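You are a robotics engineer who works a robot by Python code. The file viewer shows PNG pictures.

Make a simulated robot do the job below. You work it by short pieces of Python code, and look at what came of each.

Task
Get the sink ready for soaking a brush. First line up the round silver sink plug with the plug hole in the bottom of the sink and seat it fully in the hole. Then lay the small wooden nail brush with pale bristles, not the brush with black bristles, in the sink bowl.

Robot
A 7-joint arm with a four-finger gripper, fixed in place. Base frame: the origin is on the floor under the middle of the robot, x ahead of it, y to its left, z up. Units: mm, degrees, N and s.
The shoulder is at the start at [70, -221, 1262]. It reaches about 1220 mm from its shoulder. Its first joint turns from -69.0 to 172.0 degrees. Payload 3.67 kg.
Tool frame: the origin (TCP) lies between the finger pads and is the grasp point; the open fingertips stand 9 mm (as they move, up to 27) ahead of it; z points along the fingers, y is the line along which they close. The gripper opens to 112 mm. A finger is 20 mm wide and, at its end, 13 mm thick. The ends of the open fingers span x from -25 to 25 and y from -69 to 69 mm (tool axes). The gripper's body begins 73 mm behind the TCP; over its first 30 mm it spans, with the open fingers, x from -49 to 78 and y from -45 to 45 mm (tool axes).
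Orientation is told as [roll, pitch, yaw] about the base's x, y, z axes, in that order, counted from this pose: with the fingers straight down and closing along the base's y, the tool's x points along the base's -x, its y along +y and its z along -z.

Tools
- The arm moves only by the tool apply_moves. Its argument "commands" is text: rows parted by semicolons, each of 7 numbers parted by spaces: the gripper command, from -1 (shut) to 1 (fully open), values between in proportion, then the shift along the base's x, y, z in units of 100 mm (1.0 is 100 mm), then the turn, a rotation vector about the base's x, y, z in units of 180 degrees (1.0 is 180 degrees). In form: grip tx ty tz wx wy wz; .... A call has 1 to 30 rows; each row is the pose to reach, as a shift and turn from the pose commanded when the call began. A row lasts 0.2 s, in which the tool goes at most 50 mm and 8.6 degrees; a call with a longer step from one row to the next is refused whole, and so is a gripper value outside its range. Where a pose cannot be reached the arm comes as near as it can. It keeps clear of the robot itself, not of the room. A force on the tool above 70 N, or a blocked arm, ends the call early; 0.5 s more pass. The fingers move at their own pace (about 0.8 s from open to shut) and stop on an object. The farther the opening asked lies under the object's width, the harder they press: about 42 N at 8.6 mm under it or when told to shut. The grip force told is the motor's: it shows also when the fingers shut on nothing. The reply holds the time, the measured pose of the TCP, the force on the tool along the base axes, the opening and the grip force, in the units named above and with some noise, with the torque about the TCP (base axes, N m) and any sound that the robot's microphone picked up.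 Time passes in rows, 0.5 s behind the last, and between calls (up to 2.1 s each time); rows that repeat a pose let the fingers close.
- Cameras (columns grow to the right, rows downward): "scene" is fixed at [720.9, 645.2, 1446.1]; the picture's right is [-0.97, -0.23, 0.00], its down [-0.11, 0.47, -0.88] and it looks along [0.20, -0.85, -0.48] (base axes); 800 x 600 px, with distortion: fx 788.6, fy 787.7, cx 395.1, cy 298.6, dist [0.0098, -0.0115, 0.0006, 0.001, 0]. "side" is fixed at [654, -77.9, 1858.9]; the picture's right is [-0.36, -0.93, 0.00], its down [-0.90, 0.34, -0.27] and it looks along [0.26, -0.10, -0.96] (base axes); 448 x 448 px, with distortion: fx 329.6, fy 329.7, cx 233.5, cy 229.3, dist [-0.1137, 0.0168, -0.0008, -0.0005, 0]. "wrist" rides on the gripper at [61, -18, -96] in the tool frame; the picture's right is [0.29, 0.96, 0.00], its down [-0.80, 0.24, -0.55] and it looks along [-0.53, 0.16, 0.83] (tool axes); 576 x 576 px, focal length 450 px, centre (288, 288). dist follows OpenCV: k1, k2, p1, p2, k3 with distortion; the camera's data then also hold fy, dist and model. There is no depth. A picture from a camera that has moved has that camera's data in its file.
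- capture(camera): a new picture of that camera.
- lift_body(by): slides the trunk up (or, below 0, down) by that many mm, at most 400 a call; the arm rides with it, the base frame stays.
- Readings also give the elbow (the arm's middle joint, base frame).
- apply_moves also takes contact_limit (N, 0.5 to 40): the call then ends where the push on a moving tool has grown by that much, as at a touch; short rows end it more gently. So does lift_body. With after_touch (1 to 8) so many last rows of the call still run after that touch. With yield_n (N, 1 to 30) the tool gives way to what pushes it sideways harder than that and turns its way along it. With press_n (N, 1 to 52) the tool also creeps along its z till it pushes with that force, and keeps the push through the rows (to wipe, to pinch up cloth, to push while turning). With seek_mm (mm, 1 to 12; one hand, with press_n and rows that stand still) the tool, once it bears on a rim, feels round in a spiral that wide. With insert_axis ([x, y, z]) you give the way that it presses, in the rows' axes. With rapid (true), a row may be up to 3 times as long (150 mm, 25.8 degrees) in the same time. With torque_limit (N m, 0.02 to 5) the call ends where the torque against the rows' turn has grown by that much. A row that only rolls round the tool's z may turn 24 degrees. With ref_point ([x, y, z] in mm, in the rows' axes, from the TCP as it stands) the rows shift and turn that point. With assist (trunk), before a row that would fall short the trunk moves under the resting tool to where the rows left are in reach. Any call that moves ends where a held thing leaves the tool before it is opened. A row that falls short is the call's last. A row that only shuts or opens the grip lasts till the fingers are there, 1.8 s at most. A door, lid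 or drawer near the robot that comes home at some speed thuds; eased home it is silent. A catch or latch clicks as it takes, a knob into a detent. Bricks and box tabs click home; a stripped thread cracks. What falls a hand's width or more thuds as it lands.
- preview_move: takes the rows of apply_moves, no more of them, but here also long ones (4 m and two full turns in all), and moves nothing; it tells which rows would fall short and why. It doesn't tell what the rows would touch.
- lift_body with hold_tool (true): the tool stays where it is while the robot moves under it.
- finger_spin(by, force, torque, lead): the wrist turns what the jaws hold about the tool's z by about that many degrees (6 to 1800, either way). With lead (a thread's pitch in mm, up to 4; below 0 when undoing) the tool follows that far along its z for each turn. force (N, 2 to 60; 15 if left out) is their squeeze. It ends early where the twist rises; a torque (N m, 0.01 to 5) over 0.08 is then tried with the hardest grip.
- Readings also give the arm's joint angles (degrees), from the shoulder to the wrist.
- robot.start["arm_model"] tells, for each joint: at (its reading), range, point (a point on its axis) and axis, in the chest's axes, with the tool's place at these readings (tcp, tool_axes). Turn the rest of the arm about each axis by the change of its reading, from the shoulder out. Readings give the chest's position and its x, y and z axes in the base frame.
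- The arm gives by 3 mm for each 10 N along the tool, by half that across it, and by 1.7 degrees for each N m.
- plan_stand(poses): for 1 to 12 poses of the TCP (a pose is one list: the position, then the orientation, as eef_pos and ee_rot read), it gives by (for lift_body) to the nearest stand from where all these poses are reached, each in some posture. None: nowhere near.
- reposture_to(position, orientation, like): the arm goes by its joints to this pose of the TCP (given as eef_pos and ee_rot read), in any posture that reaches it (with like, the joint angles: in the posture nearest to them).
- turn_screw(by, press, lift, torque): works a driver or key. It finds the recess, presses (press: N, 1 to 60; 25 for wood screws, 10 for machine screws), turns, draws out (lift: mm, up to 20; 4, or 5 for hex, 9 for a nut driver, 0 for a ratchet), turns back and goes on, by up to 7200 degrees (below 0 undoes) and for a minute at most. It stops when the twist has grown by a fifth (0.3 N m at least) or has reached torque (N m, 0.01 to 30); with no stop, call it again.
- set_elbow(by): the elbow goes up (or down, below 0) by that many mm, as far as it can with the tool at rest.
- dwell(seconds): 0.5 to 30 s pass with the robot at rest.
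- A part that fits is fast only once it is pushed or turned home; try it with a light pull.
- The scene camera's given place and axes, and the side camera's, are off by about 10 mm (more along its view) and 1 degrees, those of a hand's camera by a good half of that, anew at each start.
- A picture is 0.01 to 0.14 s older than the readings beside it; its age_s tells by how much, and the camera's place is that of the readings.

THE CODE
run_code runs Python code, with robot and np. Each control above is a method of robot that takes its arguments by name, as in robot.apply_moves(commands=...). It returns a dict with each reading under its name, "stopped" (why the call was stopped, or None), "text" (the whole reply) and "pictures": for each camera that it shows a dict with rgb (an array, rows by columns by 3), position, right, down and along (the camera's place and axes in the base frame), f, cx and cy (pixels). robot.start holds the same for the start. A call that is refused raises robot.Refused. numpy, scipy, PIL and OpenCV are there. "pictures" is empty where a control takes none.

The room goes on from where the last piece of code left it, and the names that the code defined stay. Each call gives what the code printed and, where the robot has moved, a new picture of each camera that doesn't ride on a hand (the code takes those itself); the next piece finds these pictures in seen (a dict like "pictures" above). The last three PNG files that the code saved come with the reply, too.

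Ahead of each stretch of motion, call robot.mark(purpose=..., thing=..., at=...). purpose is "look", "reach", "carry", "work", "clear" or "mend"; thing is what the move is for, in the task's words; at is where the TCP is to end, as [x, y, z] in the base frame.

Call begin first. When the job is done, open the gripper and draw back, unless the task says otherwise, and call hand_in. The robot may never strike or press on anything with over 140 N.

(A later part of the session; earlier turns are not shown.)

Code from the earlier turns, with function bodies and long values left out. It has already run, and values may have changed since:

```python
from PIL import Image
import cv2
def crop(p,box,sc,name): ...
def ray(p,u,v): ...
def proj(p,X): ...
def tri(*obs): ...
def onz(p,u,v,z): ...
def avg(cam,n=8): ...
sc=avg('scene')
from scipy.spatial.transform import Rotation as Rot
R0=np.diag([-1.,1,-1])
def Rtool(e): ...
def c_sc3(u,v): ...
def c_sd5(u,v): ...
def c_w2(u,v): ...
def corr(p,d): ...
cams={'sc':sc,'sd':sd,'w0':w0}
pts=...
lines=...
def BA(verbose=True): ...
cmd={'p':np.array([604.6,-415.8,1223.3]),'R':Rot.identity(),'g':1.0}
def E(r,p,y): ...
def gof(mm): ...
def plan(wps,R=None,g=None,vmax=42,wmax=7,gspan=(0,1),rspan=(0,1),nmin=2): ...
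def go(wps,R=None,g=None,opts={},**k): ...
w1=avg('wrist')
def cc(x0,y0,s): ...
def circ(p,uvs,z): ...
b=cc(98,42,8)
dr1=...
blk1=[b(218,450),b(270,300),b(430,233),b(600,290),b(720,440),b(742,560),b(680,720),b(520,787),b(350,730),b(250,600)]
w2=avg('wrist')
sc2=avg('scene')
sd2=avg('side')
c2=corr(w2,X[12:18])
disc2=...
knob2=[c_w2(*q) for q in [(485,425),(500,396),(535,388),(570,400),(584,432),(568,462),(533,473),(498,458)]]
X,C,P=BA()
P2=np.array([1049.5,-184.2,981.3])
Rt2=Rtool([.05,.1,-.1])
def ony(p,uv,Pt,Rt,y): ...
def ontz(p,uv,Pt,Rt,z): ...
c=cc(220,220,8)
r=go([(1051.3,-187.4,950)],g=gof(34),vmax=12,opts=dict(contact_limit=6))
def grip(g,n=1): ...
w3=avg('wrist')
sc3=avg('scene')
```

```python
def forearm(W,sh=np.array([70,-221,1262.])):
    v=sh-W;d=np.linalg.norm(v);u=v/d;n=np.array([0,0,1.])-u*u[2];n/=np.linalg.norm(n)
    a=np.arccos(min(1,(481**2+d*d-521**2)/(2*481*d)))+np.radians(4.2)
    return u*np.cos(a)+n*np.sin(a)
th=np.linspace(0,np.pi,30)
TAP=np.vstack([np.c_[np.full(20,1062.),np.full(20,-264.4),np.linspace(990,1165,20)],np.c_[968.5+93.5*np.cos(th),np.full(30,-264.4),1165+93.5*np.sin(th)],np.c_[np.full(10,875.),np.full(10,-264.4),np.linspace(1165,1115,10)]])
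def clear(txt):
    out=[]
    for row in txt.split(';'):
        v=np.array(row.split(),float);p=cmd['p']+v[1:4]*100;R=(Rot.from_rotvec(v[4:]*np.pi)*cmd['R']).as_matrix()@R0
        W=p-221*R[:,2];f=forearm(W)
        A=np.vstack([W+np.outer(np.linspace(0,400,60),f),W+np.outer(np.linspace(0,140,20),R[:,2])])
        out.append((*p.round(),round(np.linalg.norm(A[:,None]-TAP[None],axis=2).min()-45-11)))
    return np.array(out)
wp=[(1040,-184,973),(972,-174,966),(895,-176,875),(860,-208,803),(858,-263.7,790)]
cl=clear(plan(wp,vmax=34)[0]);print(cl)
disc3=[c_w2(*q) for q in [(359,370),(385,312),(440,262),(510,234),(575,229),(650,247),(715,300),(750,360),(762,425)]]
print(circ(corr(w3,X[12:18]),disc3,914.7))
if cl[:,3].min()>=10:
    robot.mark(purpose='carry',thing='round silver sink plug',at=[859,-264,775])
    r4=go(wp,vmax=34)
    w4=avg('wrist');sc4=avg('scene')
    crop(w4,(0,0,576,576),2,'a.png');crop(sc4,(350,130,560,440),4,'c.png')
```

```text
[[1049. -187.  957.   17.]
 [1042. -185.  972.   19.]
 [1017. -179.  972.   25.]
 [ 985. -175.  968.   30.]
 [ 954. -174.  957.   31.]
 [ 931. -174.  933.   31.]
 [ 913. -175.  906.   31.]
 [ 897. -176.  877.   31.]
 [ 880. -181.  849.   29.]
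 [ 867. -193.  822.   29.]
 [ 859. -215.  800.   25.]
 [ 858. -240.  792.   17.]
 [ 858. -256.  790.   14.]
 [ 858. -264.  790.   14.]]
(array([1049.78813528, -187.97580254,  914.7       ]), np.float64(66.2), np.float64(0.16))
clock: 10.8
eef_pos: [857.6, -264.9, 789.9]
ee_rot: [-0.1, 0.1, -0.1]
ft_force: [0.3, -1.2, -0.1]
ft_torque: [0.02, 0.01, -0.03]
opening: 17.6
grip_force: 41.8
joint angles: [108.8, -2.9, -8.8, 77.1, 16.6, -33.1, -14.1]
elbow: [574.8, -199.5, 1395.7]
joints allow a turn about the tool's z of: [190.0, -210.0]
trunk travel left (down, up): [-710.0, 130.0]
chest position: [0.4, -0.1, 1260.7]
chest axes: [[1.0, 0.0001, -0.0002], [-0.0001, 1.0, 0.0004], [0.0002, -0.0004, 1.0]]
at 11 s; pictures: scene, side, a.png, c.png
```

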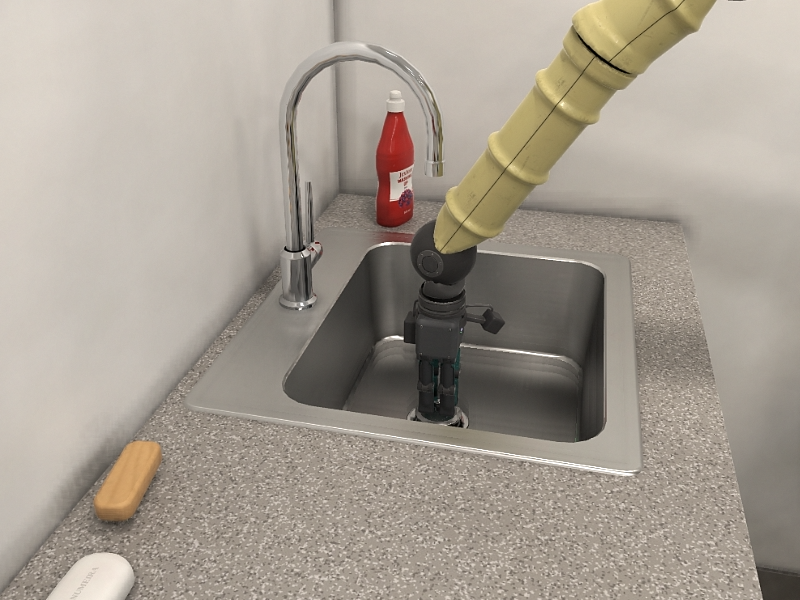

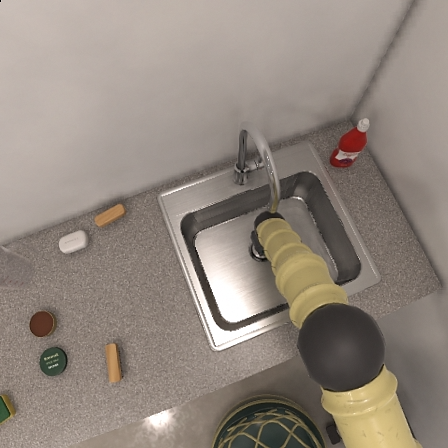

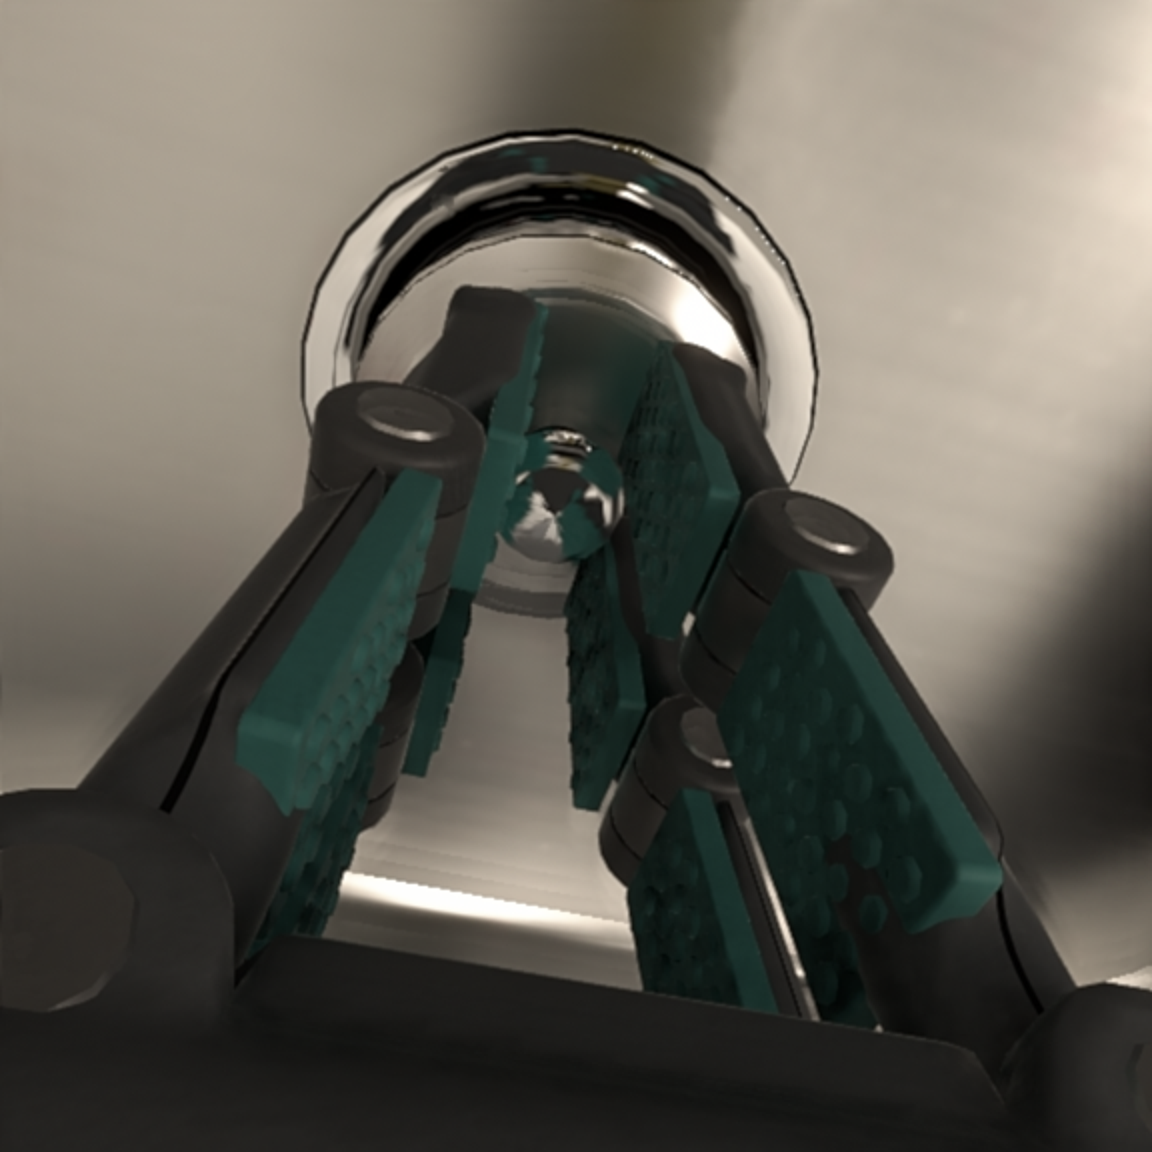

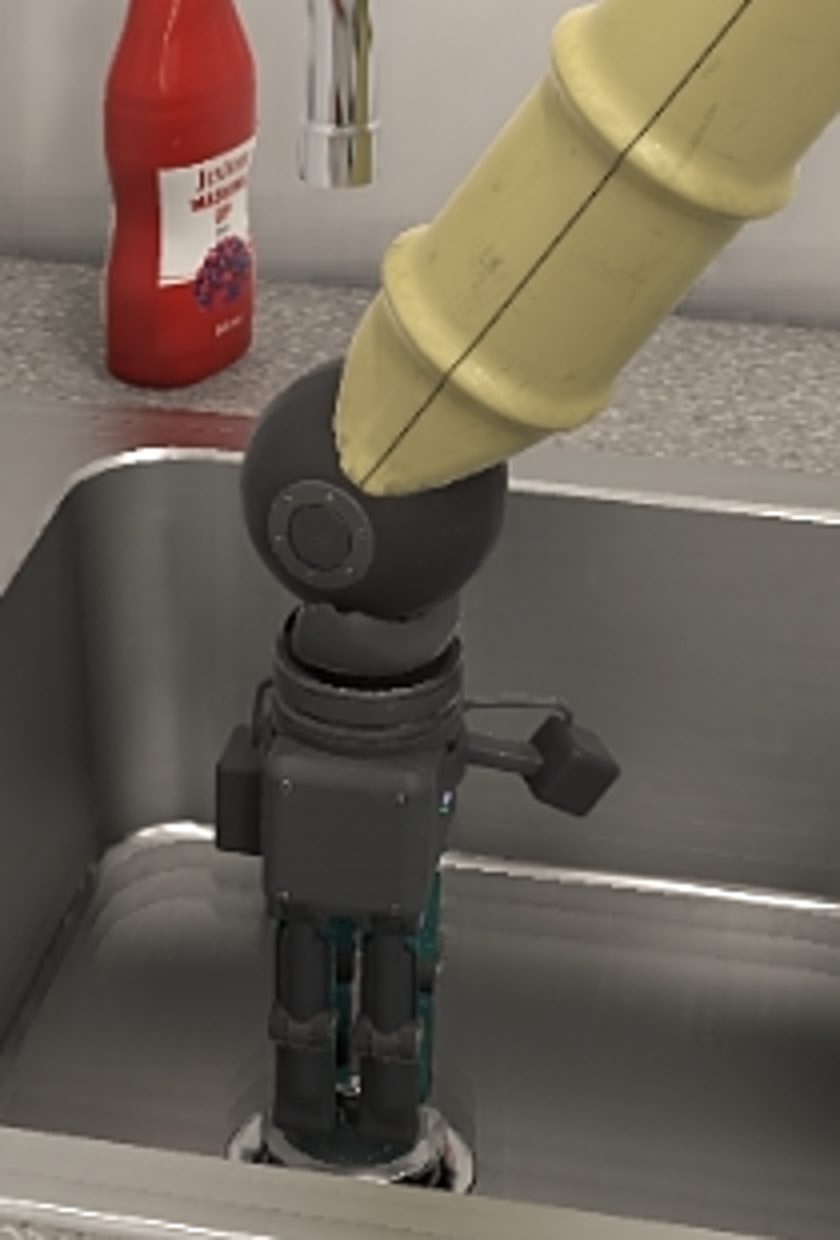

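```python
from scipy.ndimage import map_coordinates
c4=corr(w4,X[12:18]);print(w4['position'])
def ring(p,ce,r,angs,dr=2.0):
    g=p['rgb'].astype(float).mean(2);out=[]
    for a in np.radians(angs):
        rr=np.linspace(r-dr,r+dr,41);Q=np.c_[ce[0]+rr*np.cos(a),ce[1]+rr*np.sin(a),np.full(41,ce[2])]
        uv=proj(p,Q);v=map_coordinates(g,[uv[:,1],uv[:,0]],order=1);out.append(tuple(uv[v.argmin()]))
    return out
dr4=[c_w2(*q) for q in [(306,420),(301,360),(317,294),(355,226),(410,175),(480,140),(562,129),(645,143),(720,183),(780,245),(812,320),(817,380),(808,450)]]
disc4=[c_w2(*q) for q in [(359,370),(385,312),(440,263),(510,236),(575,232),(650,250),(715,300),(750,360),(762,422),(480,604),(520,614),(560,615)]]
print('w1 dia',circ(C['w1'],dr1,738))
for z in (734,736,738,740,742): print(z,circ(c4,dr4,z),circ(C['w1'],dr1,z))
for z in (752,754,756): print('disc',circ(c4,disc4,z))
knob4=[c_w2(*q) for q in [(499,515),(515,478),(556,466),(598,482),(613,520),(592,552),(553,562),(515,548)]]
print('knob',circ(c4,knob4,775.7))
print(circ(C['w2'],disc2,914.7))
```

```text
[ 796.9 -283.3  886.7]
w1 dia (array([ 859.83427067, -263.58182284,  738.        ]), np.float64(90.4), np.float64(0.39))
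734 (array([ 859.38060573, -264.03314648,  734.        ]), np.float64(93.9), np.float64(0.17)) (array([ 860.93341141, -264.36941035,  734.        ]), np.float64(91.2), np.float64(0.39))
736 (array([ 858.55536909, -264.24509809,  736.        ]), np.float64(92.7), np.float64(0.17)) (array([ 860.38384104, -263.97561659,  736.        ]), np.float64(90.8), np.float64(0.39))
738 (array([ 857.73013246, -264.4570497 ,  738.        ]), np.float64(91.5), np.float64(0.17)) (array([ 859.83427067, -263.58182284,  738.        ]), np.float64(90.4), np.float64(0.39))
740 (array([ 856.90489582, -264.66900131,  740.        ]), np.float64(90.3), np.float64(0.16)) (array([ 859.28470031, -263.18802908,  740.        ]), np.float64(90.0), np.float64(0.38))
742 (array([ 856.07965918, -264.88095292,  742.        ]), np.float64(89.1), np.float64(0.16)) (array([ 858.73512994, -262.79423533,  742.        ]), np.float64(89.6), np.float64(0.38))
disc (array([ 858.26701949, -264.9566717 ,  752.        ]), np.float64(68.8), np.float64(0.3))
disc (array([ 857.34933512, -265.18303237,  754.        ]), np.float64(67.8), np.float64(0.29))
disc (array([ 856.43165075, -265.40939303,  756.        ]), np.float64(66.8), np.float64(0.29))
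knob (array([ 857.60338785, -264.85052612,  775.7       ]), np.float64(16.2), np.float64(0.13))
(array([1050.1669592 , -186.90608279,  914.7       ]), np.float64(67.7), np.float64(0.41))
at 11 s; pictures: none, as the robot has not moved
```

```python
robot.mark(purpose='carry',thing='round silver sink plug',at=[857.7,-263.2,773])
r5=go([(857.7,-263.2,782),(857.7,-263.2,762)],vmax=3,opts=dict(contact_limit=5))
w5=avg('wrist');sc5=avg('scene')
crop(w5,(100,20,460,380),3,'a.png');crop(sc5,(380,350,500,440),8,'c.png')
```

```text
clock: 12.8
eef_pos: [857.6, -264.1, 779.6]
ee_rot: [-0.1, 0.1, 0.0]
ft_force: [-0.8, 0.6, 0.7]
ft_torque: [0.03, 0.02, 0.0]
opening: 17.6
grip_force: 41.5
joint angles: [107.7, -2.8, -8.6, 76.4, 16.6, -32.7, -14.0]
elbow: [579.7, -202.2, 1385.6]
joints allow a turn about the tool's z of: [200.0, -210.0]
trunk travel left (down, up): [-710.0, 130.0]
chest position: [0.2, 0.1, 1260.7]
chest axes: [[1.0, 0.0, -0.0001], [0.0, 1.0, 0.0002], [0.0001, -0.0002, 1.0]]
stopped in row 7: the force on the tool changed by as much as was asked; the commanded pose now lies on the row's line, as far along as the tool got
at 13 s; pictures: scene, side, a.png, c.png
```

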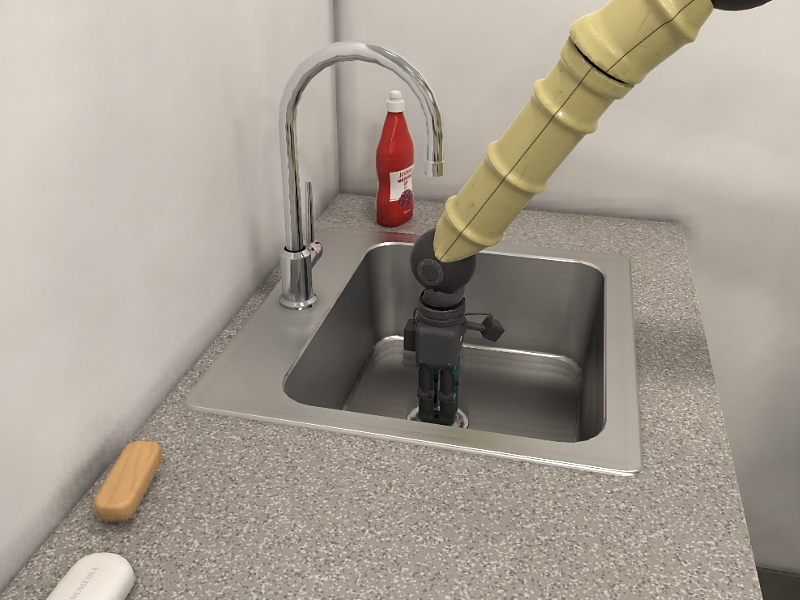

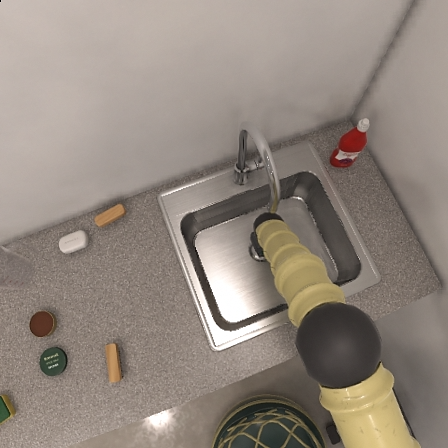

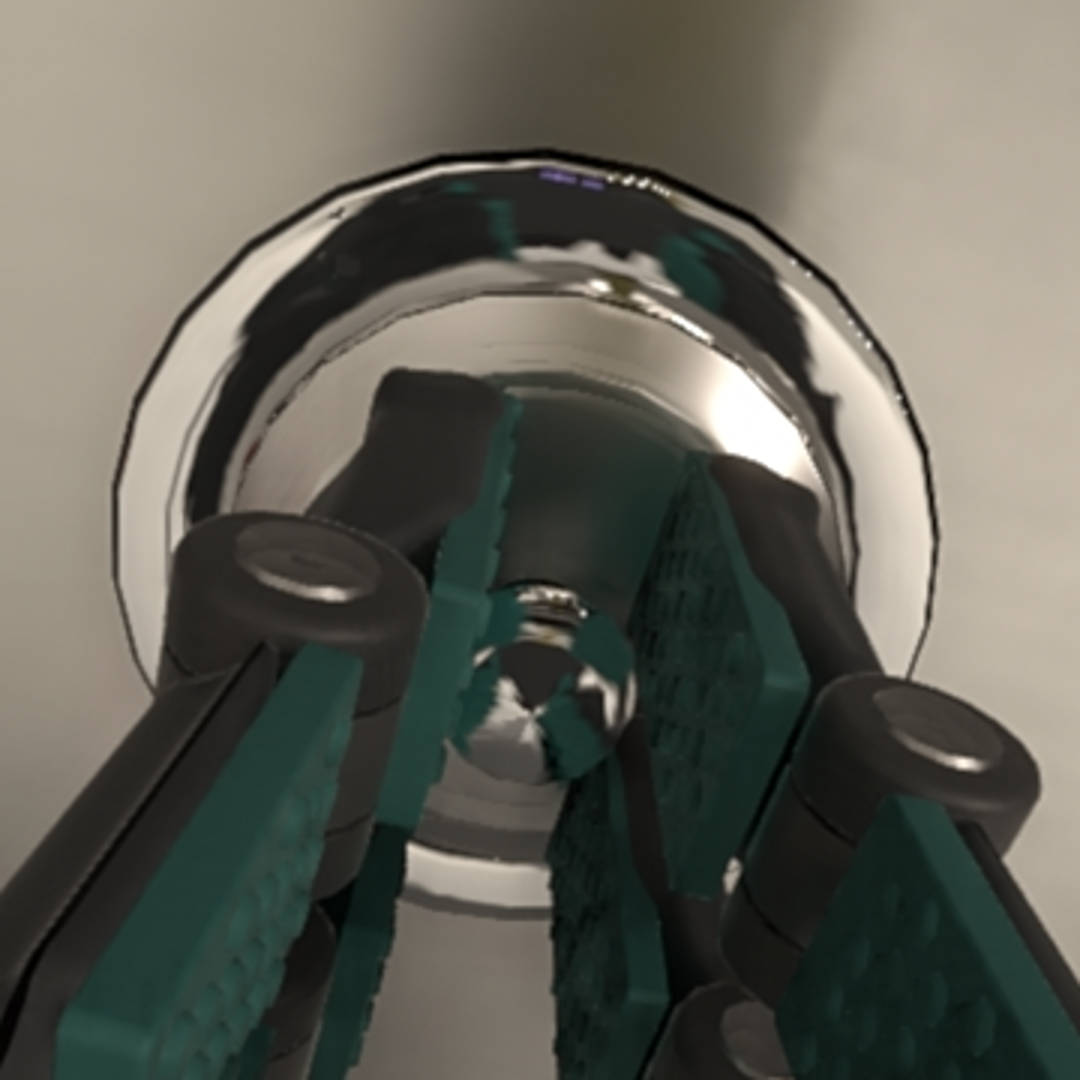

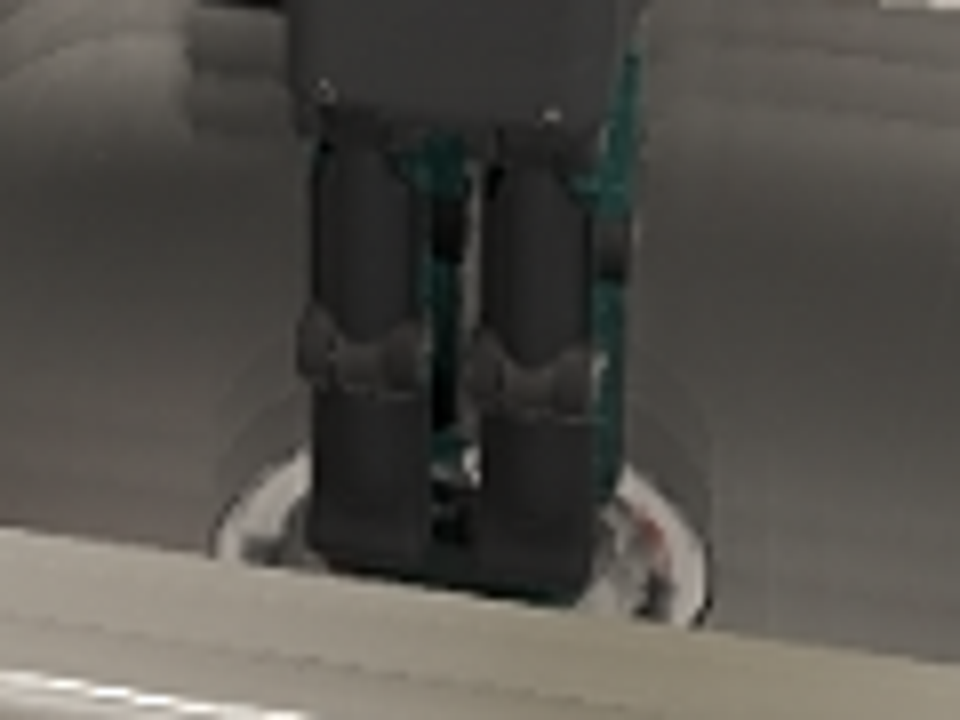

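```python
c5=corr(w5,X[12:18]);print(w5['position']);a=cc(100,20,3)
dr5=[a(*q) for q in [(135,655),(116,575),(115,490),(135,405),(180,320),(250,245),(340,190),(440,160),(550,153),(655,172),(755,220),(840,290),(900,372),(932,460),(938,550),(920,645),(400,897),(470,913),(545,917)]]
for z in (738,739,740,741,742): print(circ(c5,dr5,z))
disc5=[a(*q) for q in [(238,495),(275,412),(360,335),(465,297),(560,292),(675,318),(772,392),(825,480),(842,570),(415,843),(480,858),(540,861)]]
for z in (743,744): print(circ(c5,disc5,z))
print(proj(C['w1'],np.array([[859.3,-263.2,z] for z in (742,740,738,736,734)])), b(478,515))
for z in (740,738,736):
    print(circ(C['w1'],blk1,z),circ(C['w1'],[b(*q) for q in [(297,490),(340,375),(450,330),(580,385),(655,510),(620,660),(500,712),(370,655),(315,580)]],z))
```

```text
[ 797.1 -283.6  875.4]
(array([ 858.64448932, -266.0211558 ,  738.        ]), np.float64(91.4), np.float64(0.14))
(array([ 858.19321911, -266.1266738 ,  739.        ]), np.float64(90.7), np.float64(0.14))
(array([ 857.7419489, -266.2321918,  740.       ]), np.float64(90.1), np.float64(0.14))
(array([ 857.2906787, -266.3377098,  741.       ]), np.float64(89.4), np.float64(0.14))
(array([ 856.83940849, -266.44322779,  742.        ]), np.float64(88.8), np.float64(0.14))
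(array([ 857.83847967, -265.35983815,  743.        ]), np.float64(67.4), np.float64(0.24))
(array([ 857.37640907, -265.4742097 ,  744.        ]), np.float64(66.9), np.float64(0.24))
[[157.34088948 107.27793875]
 [157.84972592 106.80101582]
 [158.3545004  106.3279001 ]
 [158.85526136 105.85854617]
 [159.35205647 105.39290936]] (157.25, 105.875)
(array([ 859.22663286, -263.48618729,  740.        ]), np.float64(60.2), np.float64(0.31)) (array([ 859.90909397, -263.6558313 ,  740.        ]), np.float64(41.5), np.float64(0.12))
(array([ 859.77593876, -263.881339  ,  738.        ]), np.float64(60.4), np.float64(0.31)) (array([ 860.46150813, -264.05175565,  738.        ]), np.float64(41.7), np.float64(0.12))
(array([ 860.32524466, -264.27649072,  736.        ]), np.float64(60.7), np.float64(0.31)) (array([ 861.01392229, -264.44768001,  736.        ]), np.float64(41.9), np.float64(0.12))
at 13 s; pictures: none, as the robot has not moved
```

```python
robot.mark(purpose='work',thing='round silver sink plug',at=[857.6,-264.6,776])
r6=robot.apply_moves(commands='; '.join(['-1 0 -0.005 0 0 0 0']*7),press_n=20)
print(r6['text'])
w6=avg('wrist');print(w6['position'])
crop(w6,(100,20,460,380),3,'a.png')
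```

```text
clock: 14.3
eef_pos: [857.8, -264.1, 779.5]
ee_rot: [-0.1, 0.0, 0.0]
ft_force: [-1.2, 0.1, 19.4]
mean force: [-2.47, 0.67, 18.26]
ft_torque: [0.04, 0.08, 0.03]
opening: 17.6
grip_force: 42.0
joint angles: [107.5, -2.8, -8.6, 76.1, 16.5, -32.7, -14.0]
elbow: [578.6, -200.3, 1383.3]
joints allow a turn about the tool's z of: [200.0, -200.0]
trunk travel left (down, up): [-710.0, 130.0]
chest position: [-1.2, 0.5, 1261.7]
chest axes: [[1.0, 0.0001, 0.0013], [-0.0001, 1.0, -0.0002], [-0.0013, 0.0002, 1.0]]
[ 797.1 -283.6  875.2]
at 14 s; pictures: scene, side, a.png
```

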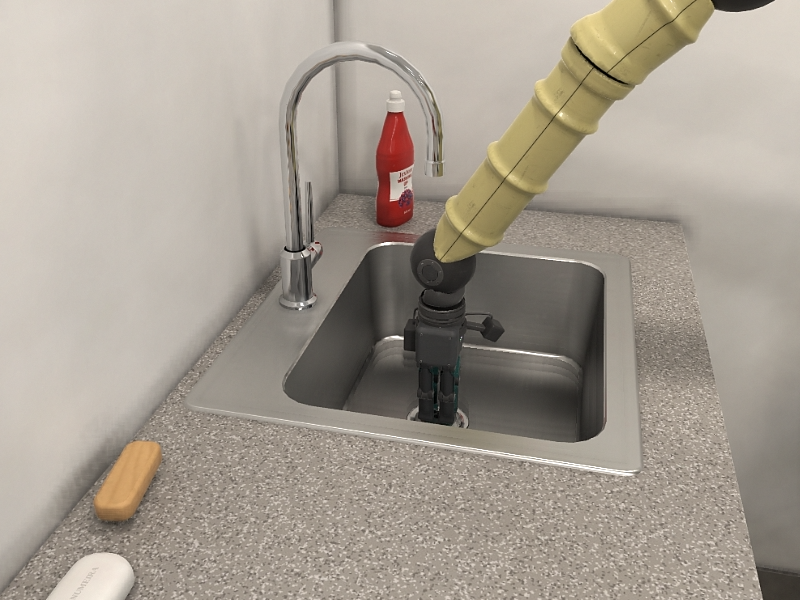

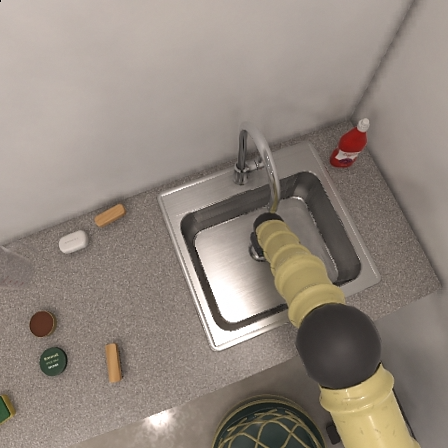

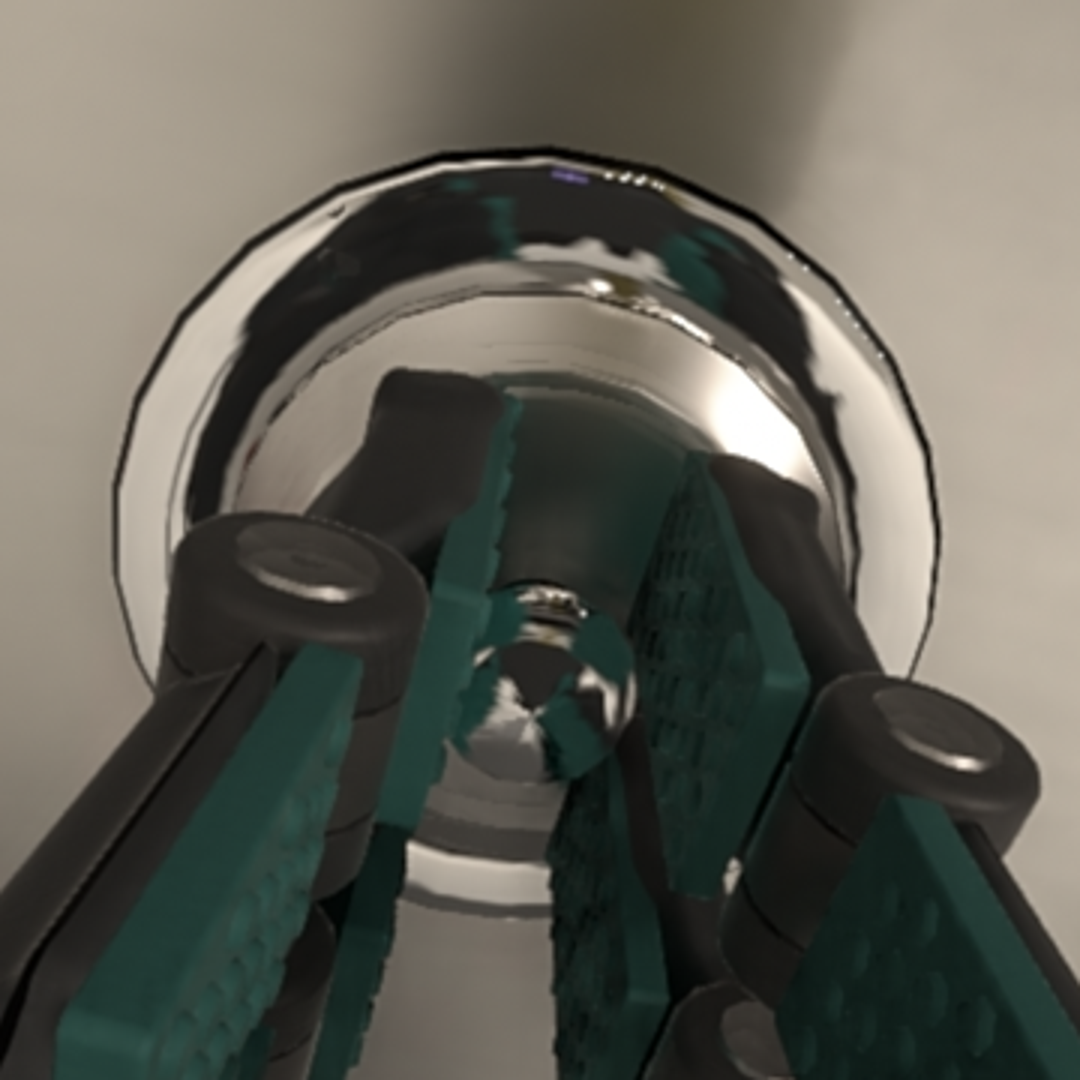

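```python
def rect(p,ce,z,half=55,s=8):
    xs=np.arange(-half,half,1/s);U,V=np.meshgrid(xs,xs)
    Q=np.c_[ce[0]-V.ravel(),ce[1]-U.ravel(),np.full(U.size,z)]
    uv=proj(p,Q).astype(np.float32)
    return cv2.remap(p['rgb'],uv[:,0].reshape(U.shape),uv[:,1].reshape(U.shape),cv2.INTER_CUBIC)
ims=[]
for k in ('w0','w1','sc'):
    im=rect(C[k],(859,-263.7),739,s=5).copy()
    for r in (45,30,21): cv2.circle(im,(275,275),r*5,(255,0,0),1)
    ims.append(im)
Image.fromarray(np.hstack(ims)).save('a.png')
crop(sc,(395,390,480,440),14,'b.png')
A=Image.fromarray(sc['rgb']).crop((250,285,330,355)).resize((800,700),Image.BICUBIC);B=Image.fromarray(sc5['rgb']).crop((250,285,330,355)).resize((800,700),Image.BICUBIC)
Image.fromarray(np.hstack([A,B])).save('c.png')
```

```text
at 14 s; pictures: a.png, b.png, c.png
```

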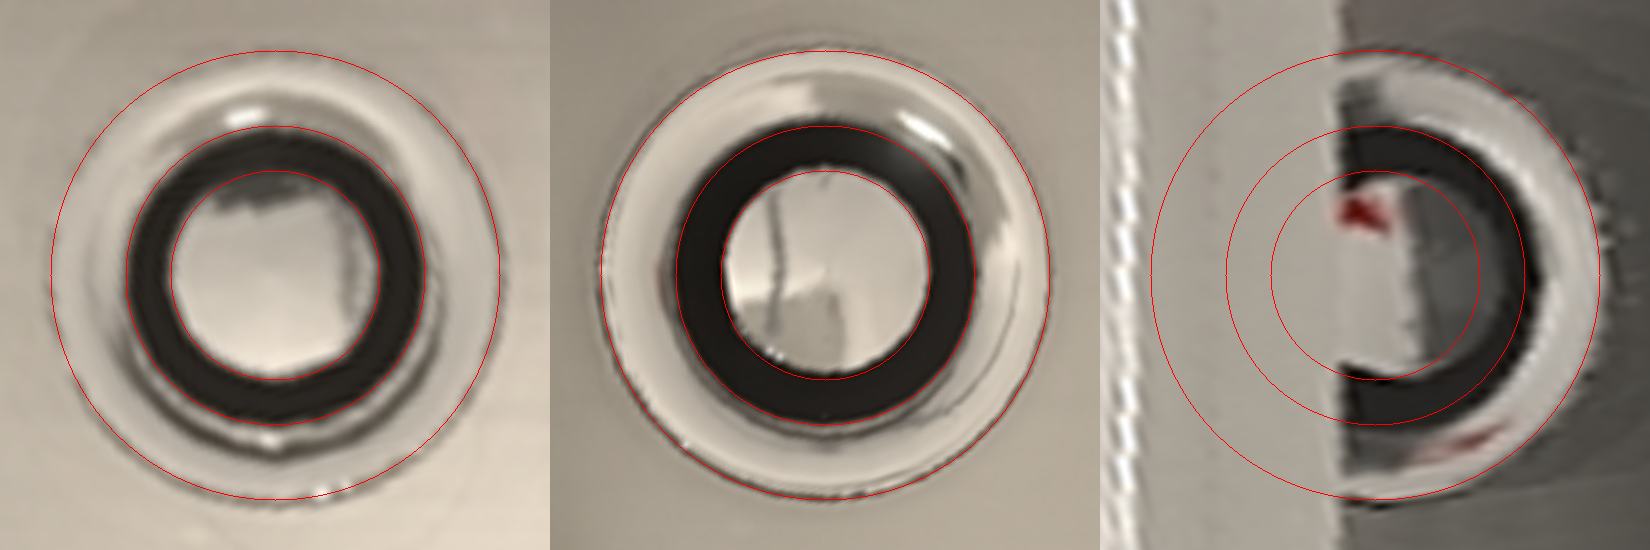

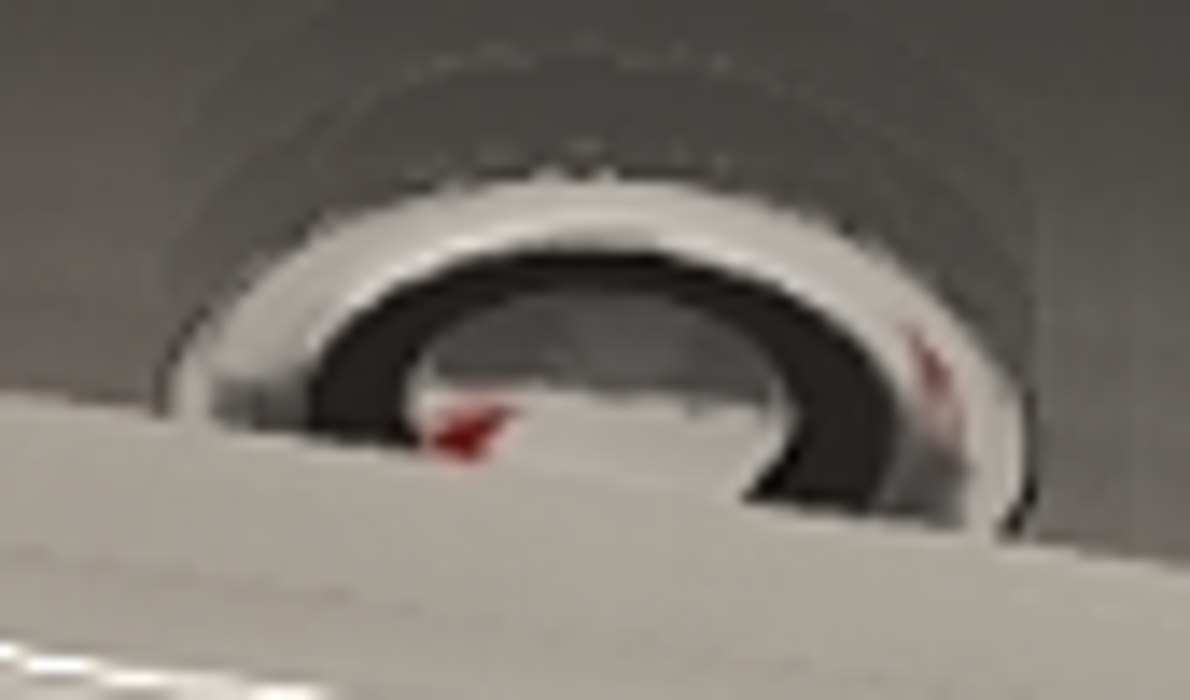

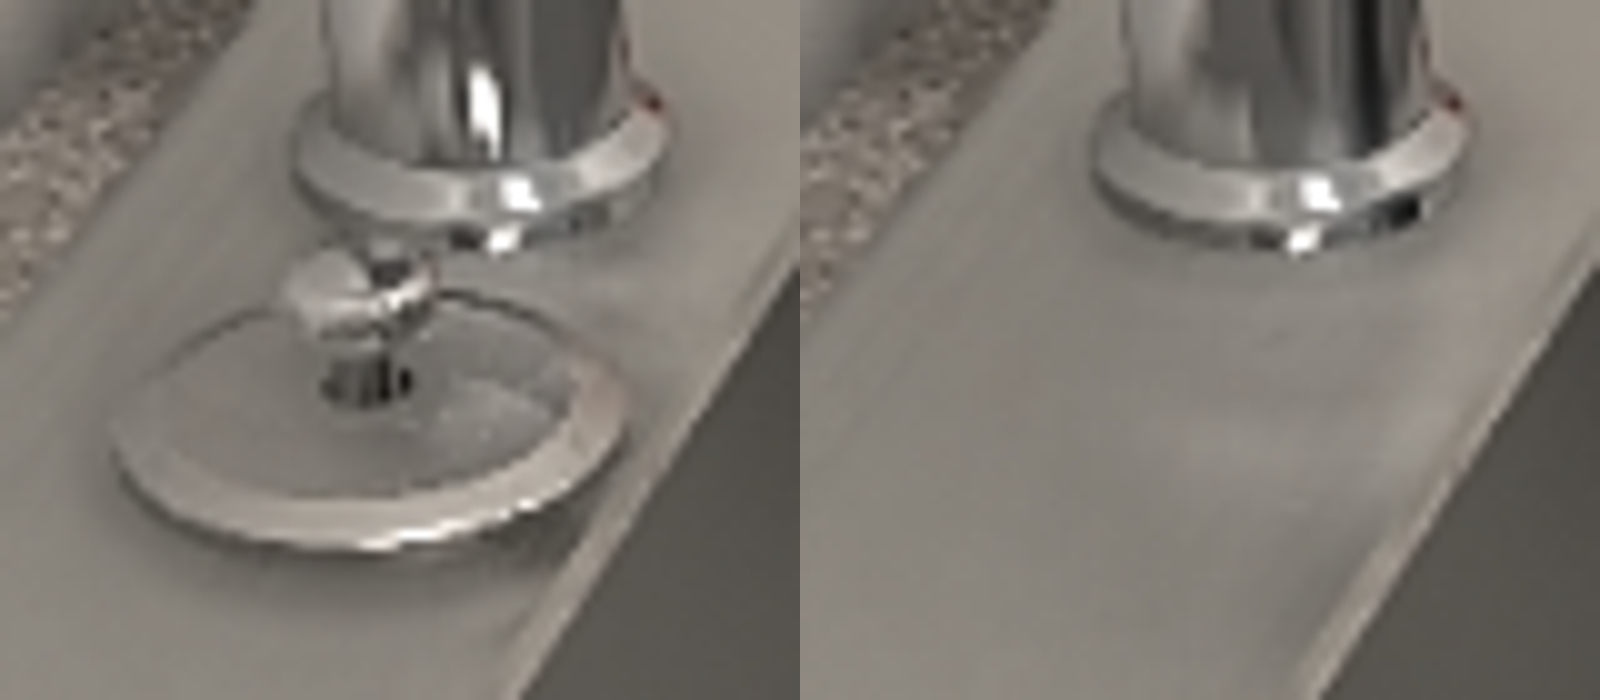

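```python
a=cc(60,420,7);b=cc(80,185,12)
print('end -y',tri((C['sc'],*a(590,150)),(C['sd'],*b(520,265))))
print('end +y',tri((C['sc'],*a(365,603)),(C['sd'],*b(198,458))))
for z in (930,935,940):
    print(z,[onz(C['sc'],*a(*q),z)[:2].tolist() for q in [(590,150),(365,603),(355,365),(590,380)]],[onz(C['sd'],*b(*q),z)[:2].tolist() for q in [(520,265),(198,458),(330,305),(385,415)]])
print('low edge of the wood, at y of the near end');
o,d=ray(C['sc'],*a(375,708));
for y in (200,205,210): print((o+d*(y-o[1])/d[1]).round(1))
print('soap',tri((C['sc'],108,556),(C['sd'],85,237.5)))
ims=[rect(C[k],(1075,190),935,half=130,s=3) for k in ('sc','sd')]
Image.fromarray(np.hstack(ims)).save('a.png')
crop(w1,(430,460,510,540),10,'b.png')
```

```text
end -y (array([1093.8,  101.8,  939.9]), [0.0, 0.0])
end +y (array([1075.7,  191.8,  939.9]), [0.0, 0.0])
930 [[1101.5, 90.8], [1083.0, 182.6], [1109.4, 141.0], [1076.4, 136.2]] [[1098.6, 103.7], [1080.2, 194.7], [1106.7, 152.3], [1073.2, 146.9]]
935 [[1097.7, 96.3], [1079.3, 187.2], [1105.4, 146.0], [1072.7, 141.3]] [[1096.2, 102.7], [1077.9, 193.2], [1104.3, 151.1], [1070.9, 145.7]]
940 [[1093.8, 101.9], [1075.6, 191.8], [1101.5, 151.1], [1069.1, 146.4]] [[1093.8, 101.8], [1075.6, 191.8], [1101.9, 149.8], [1068.6, 144.4]]
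low edge of the wood, at y of the near end
[1071.   200.   930.7]
[1067.   205.   936.3]
[1063.   210.   941.9]
soap (array([1050.1,  238.8,  930.9]), [2.3, 2.3])
at 14 s; pictures: a.png, b.png
```

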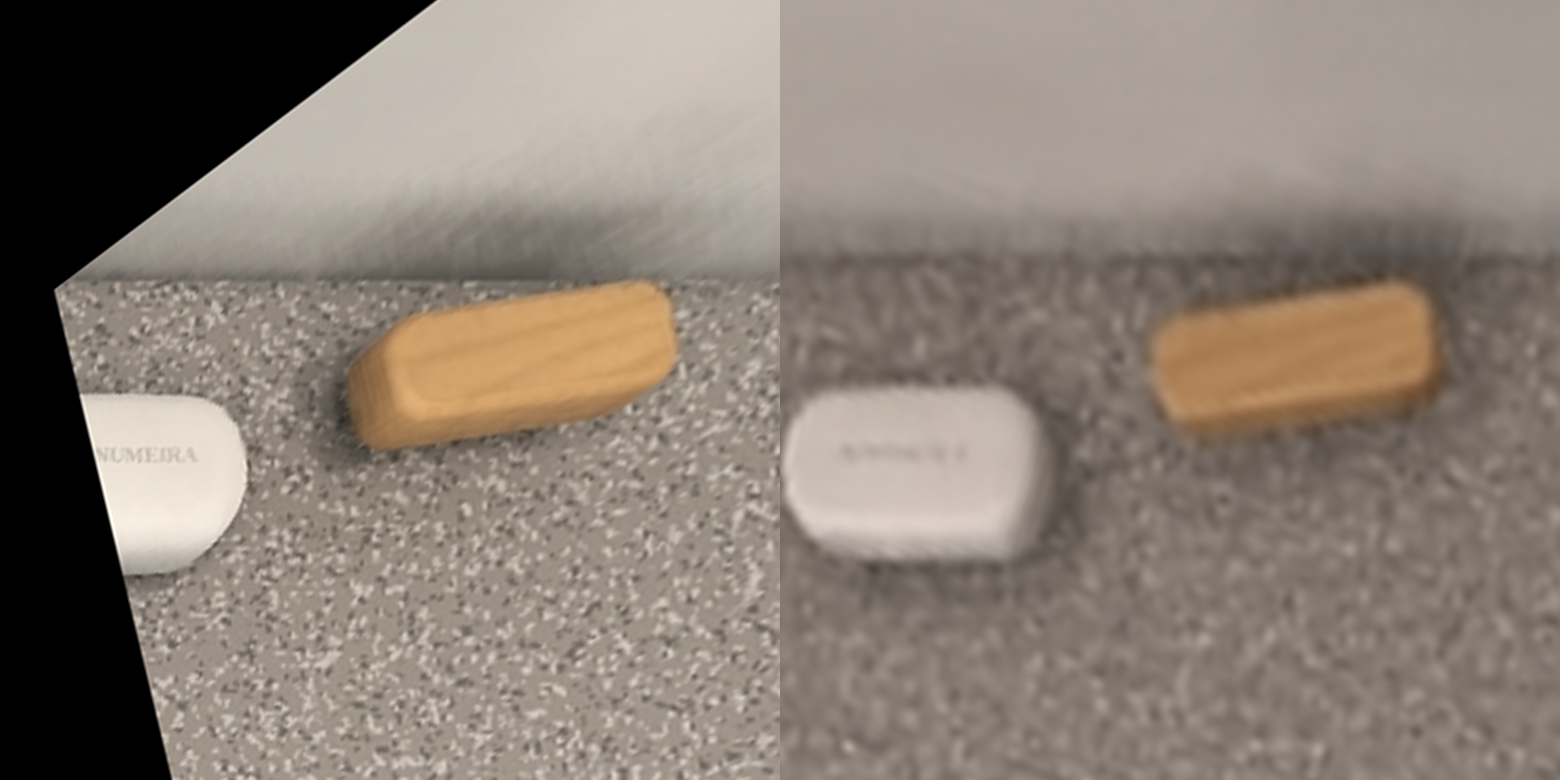

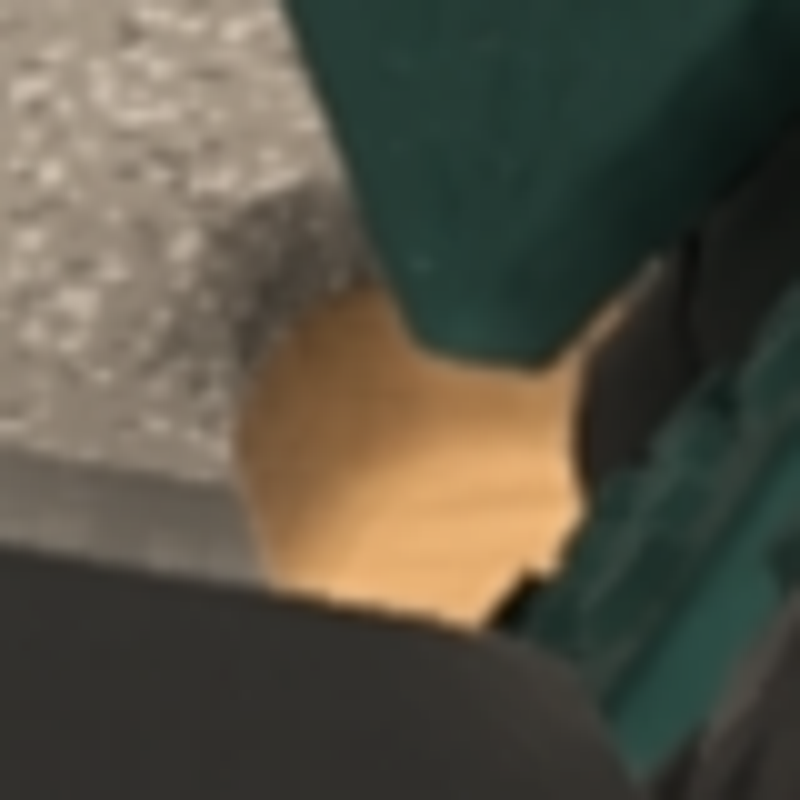

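```python
robot.mark(purpose='clear',thing='round silver sink plug',at=[838,-260,802])
g=gof(44)
r7=robot.apply_moves(commands='-1 0 0 0.03 0 0 0; -1 0 0 0.052 0 0 0; %.4f 0 0 0.052 0 0 0'%g)
print(r7['text'])
cmd.update(p=np.array(r7['eef_pos'])+[0,.6,0],g=g)
w7=avg('wrist');crop(w7,(100,20,460,380),3,'a.png')
Rb=E(0,-30,11.2);zb=(Rb.as_matrix()@R0)[:,2]
G=np.array([1084.8,146.8,931])-11.8*zb;print(G,G-70*zb)
wp=[(838,-260,802),(822,-188,850),(840,-142,965),(930,0,1022),G-70*zb]
print(clear(plan(wp,R=Rb,g=1,rspan=(.25,.95),gspan=(.4,.9))[0]))
print(robot.preview_move(commands=plan(wp+[G],R=Rb,g=1,rspan=(.25,.85))[0])['text'])
```

```text
clock: 15.2
eef_pos: [857.7, -264.8, 773.0]
ee_rot: [-0.1, 0.1, 0.0]
ft_force: [0.2, 1.0, -0.3]
ft_torque: [0.01, 0.02, 0.01]
opening: 43.9
grip_force: 0.0
joint angles: [107.3, -2.7, -8.5, 76.3, 16.5, -32.5, -14.0]
elbow: [577.4, -201.3, 1380.2]
joints allow a turn about the tool's z of: [200.0, -210.0]
trunk travel left (down, up): [-710.0, 130.0]
chest position: [-0.6, -0.1, 1262.1]
chest axes: [[1.0, -0.0001, -0.0002], [0.0001, 1.0, 0.0004], [0.0002, -0.0004, 1.0]]
[1079.01236458  145.65401733  941.21909976] [1044.67893415  138.85581504 1001.84087803]
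[[ 853. -264.  779.   22.]
 [ 844. -262.  792.   23.]
 [ 833. -253.  812.   22.]
 [ 826. -224.  827.   29.]
 [ 822. -190.  848.   46.]
 [ 824. -172.  885.   51.]
 [ 830. -161.  924.   61.]
 [ 838. -146.  961.   73.]
 [ 853. -116.  985.   95.]
 [ 873.  -85. 1001.  122.]
 [ 894.  -52. 1013.  152.]
 [ 917.  -19. 1021.  182.]
 [ 941.   15. 1022.  211.]
 [ 966.   47. 1021.  236.]
 [ 991.   79. 1018.  258.]
 [1013.  104. 1014.  273.]
 [1029.  122. 1008.  283.]
 [1040.  134. 1004.  288.]
 [1045.  139. 1002.  291.]]
every row is in reach
at 15 s; pictures: scene, side, a.png
```

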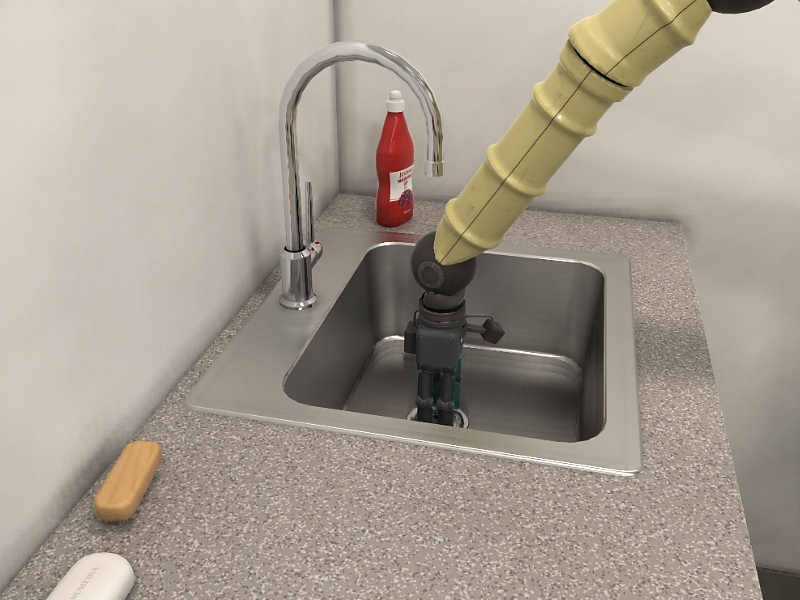

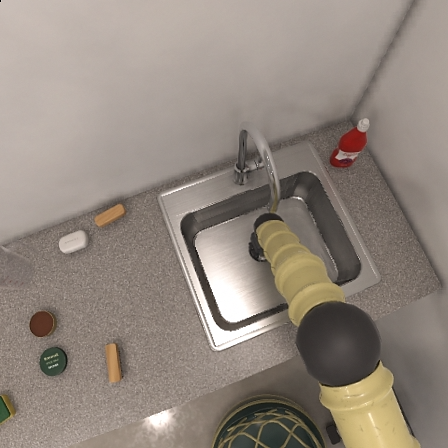

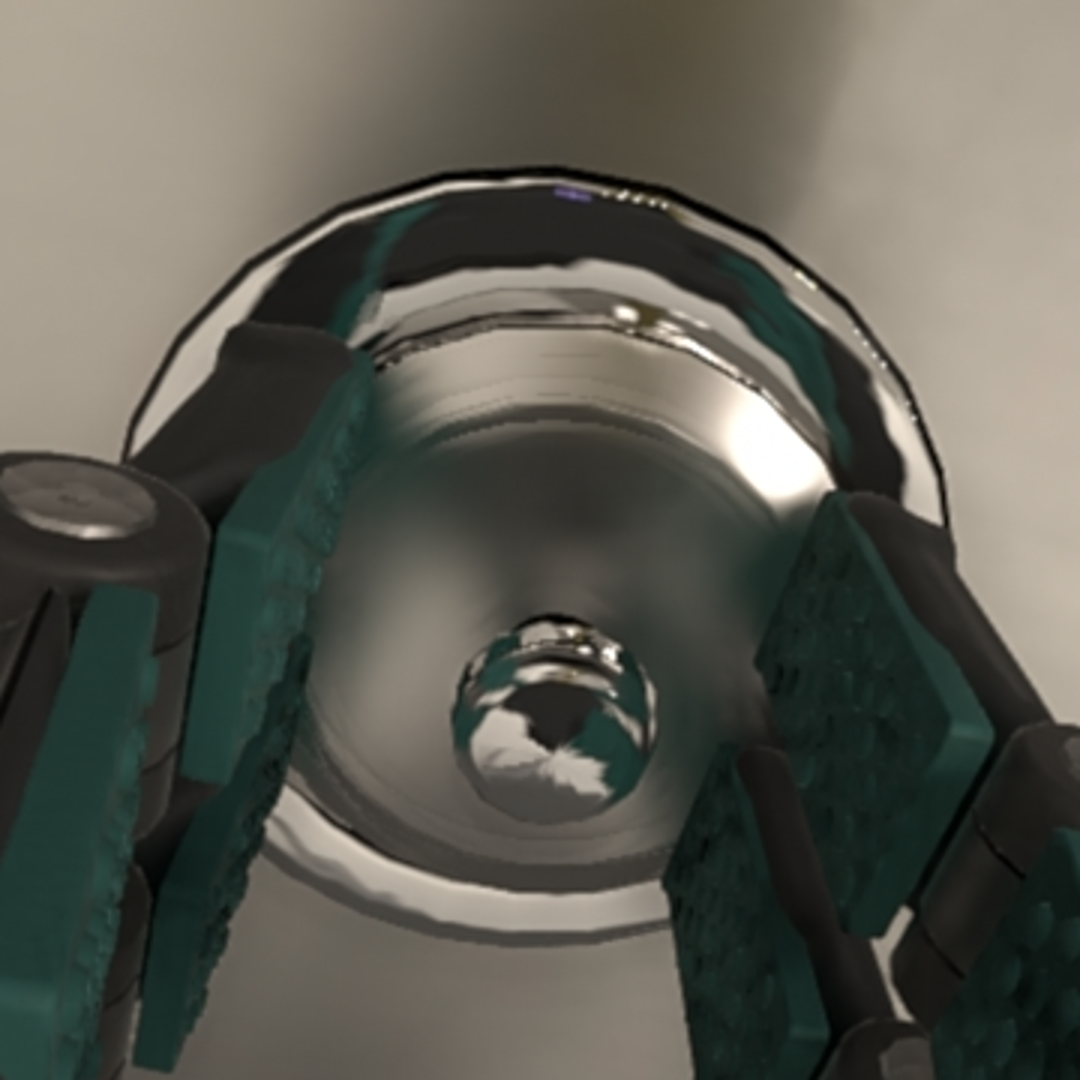

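```python
c7=corr(w7,X[12:18]);a=cc(100,20,3)
dr7=[a(*q) for q in [(126,450),(175,345),(245,265),(335,208),(440,176),(555,170),(665,190),(765,238),(850,308),(915,395),(945,490),(275,870),(360,915),(460,940),(560,944),(650,932)]]
disc7=[a(*q) for q in [(385,362),(470,330),(570,324),(685,347),(780,410),(830,470),(295,790),(380,850),(470,880),(560,890),(655,882)]]
d1=circ(c7,dr7,740);d2=circ(c7,disc7,743.3);print(w7['position'],d1,d2)
if np.linalg.norm((d1[0]-d2[0])[:2])<2:
    wp=[(857,-264,788),(836,-258,806),(822,-188,852),(840,-142,965),(930,0,1022),G-70*zb]
    kw=dict(R=Rb,g=1,rspan=(.25,.95),gspan=(.4,.9))
    cl=clear(plan(wp,**kw)[0]);print(cl[:6])
    robot.mark(purpose='reach',thing='small wooden nail brush with pale bristles',at=G.round(1).tolist())
    r8=go(wp,**kw)
    w8=avg('wrist');sc8=avg('scene');sd8=avg('side')
    crop(w8,(0,0,576,576),2,'a.png');crop(sc8,(395,390,480,440),12,'b.png');crop(sd8,(232,219,292,279),12,'c.png')
```

```text
[ 797.1 -282.5  870.5] (array([ 858.40144351, -264.41621276,  740.        ]), np.float64(90.1), np.float64(0.24)) (array([ 858.52487431, -262.34865219,  743.3       ]), np.float64(66.9), np.float64(0.47))
at 15 s; pictures: none, as the robot has not moved
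```

```python
def ann(p,box,s,circles,name):
    im=np.array(Image.fromarray(p['rgb']).crop(box).resize(((box[2]-box[0])*s,(box[3]-box[1])*s),Image.BICUBIC))
    t=np.linspace(0,2*np.pi,73)
    for ce,dia,col in circles:
        uv=proj(p,np.c_[ce[0]+dia/2*np.cos(t),ce[1]+dia/2*np.sin(t),np.full(73,ce[2])])
        for u,v in uv[::(3 if dia<30 else 1)]: cv2.circle(im,(int(round((u+.5-box[0])*s)),int(round((v+.5-box[1])*s))),2,col,-1)
    Image.fromarray(im).save(name)
def model(ce,off=(0,0)):
    x,y=ce[0]+off[0],ce[1]+off[1]
    return [((ce[0],ce[1],740),90.1,(255,0,0)),((x,y,743.3),67.4,(255,255,0)),((x,y,765),16.4,(255,0,255)),((x,y,748.6),11.5,(0,128,255))]
ann(c7,(130,60,430,350),4,model(d1[0]),'a.png')
ann(c5,(130,60,430,350),4,model(circ(c5,dr5,740)[0]),'b.png')
```

```text
at 15 s; pictures: a.png, b.png
```

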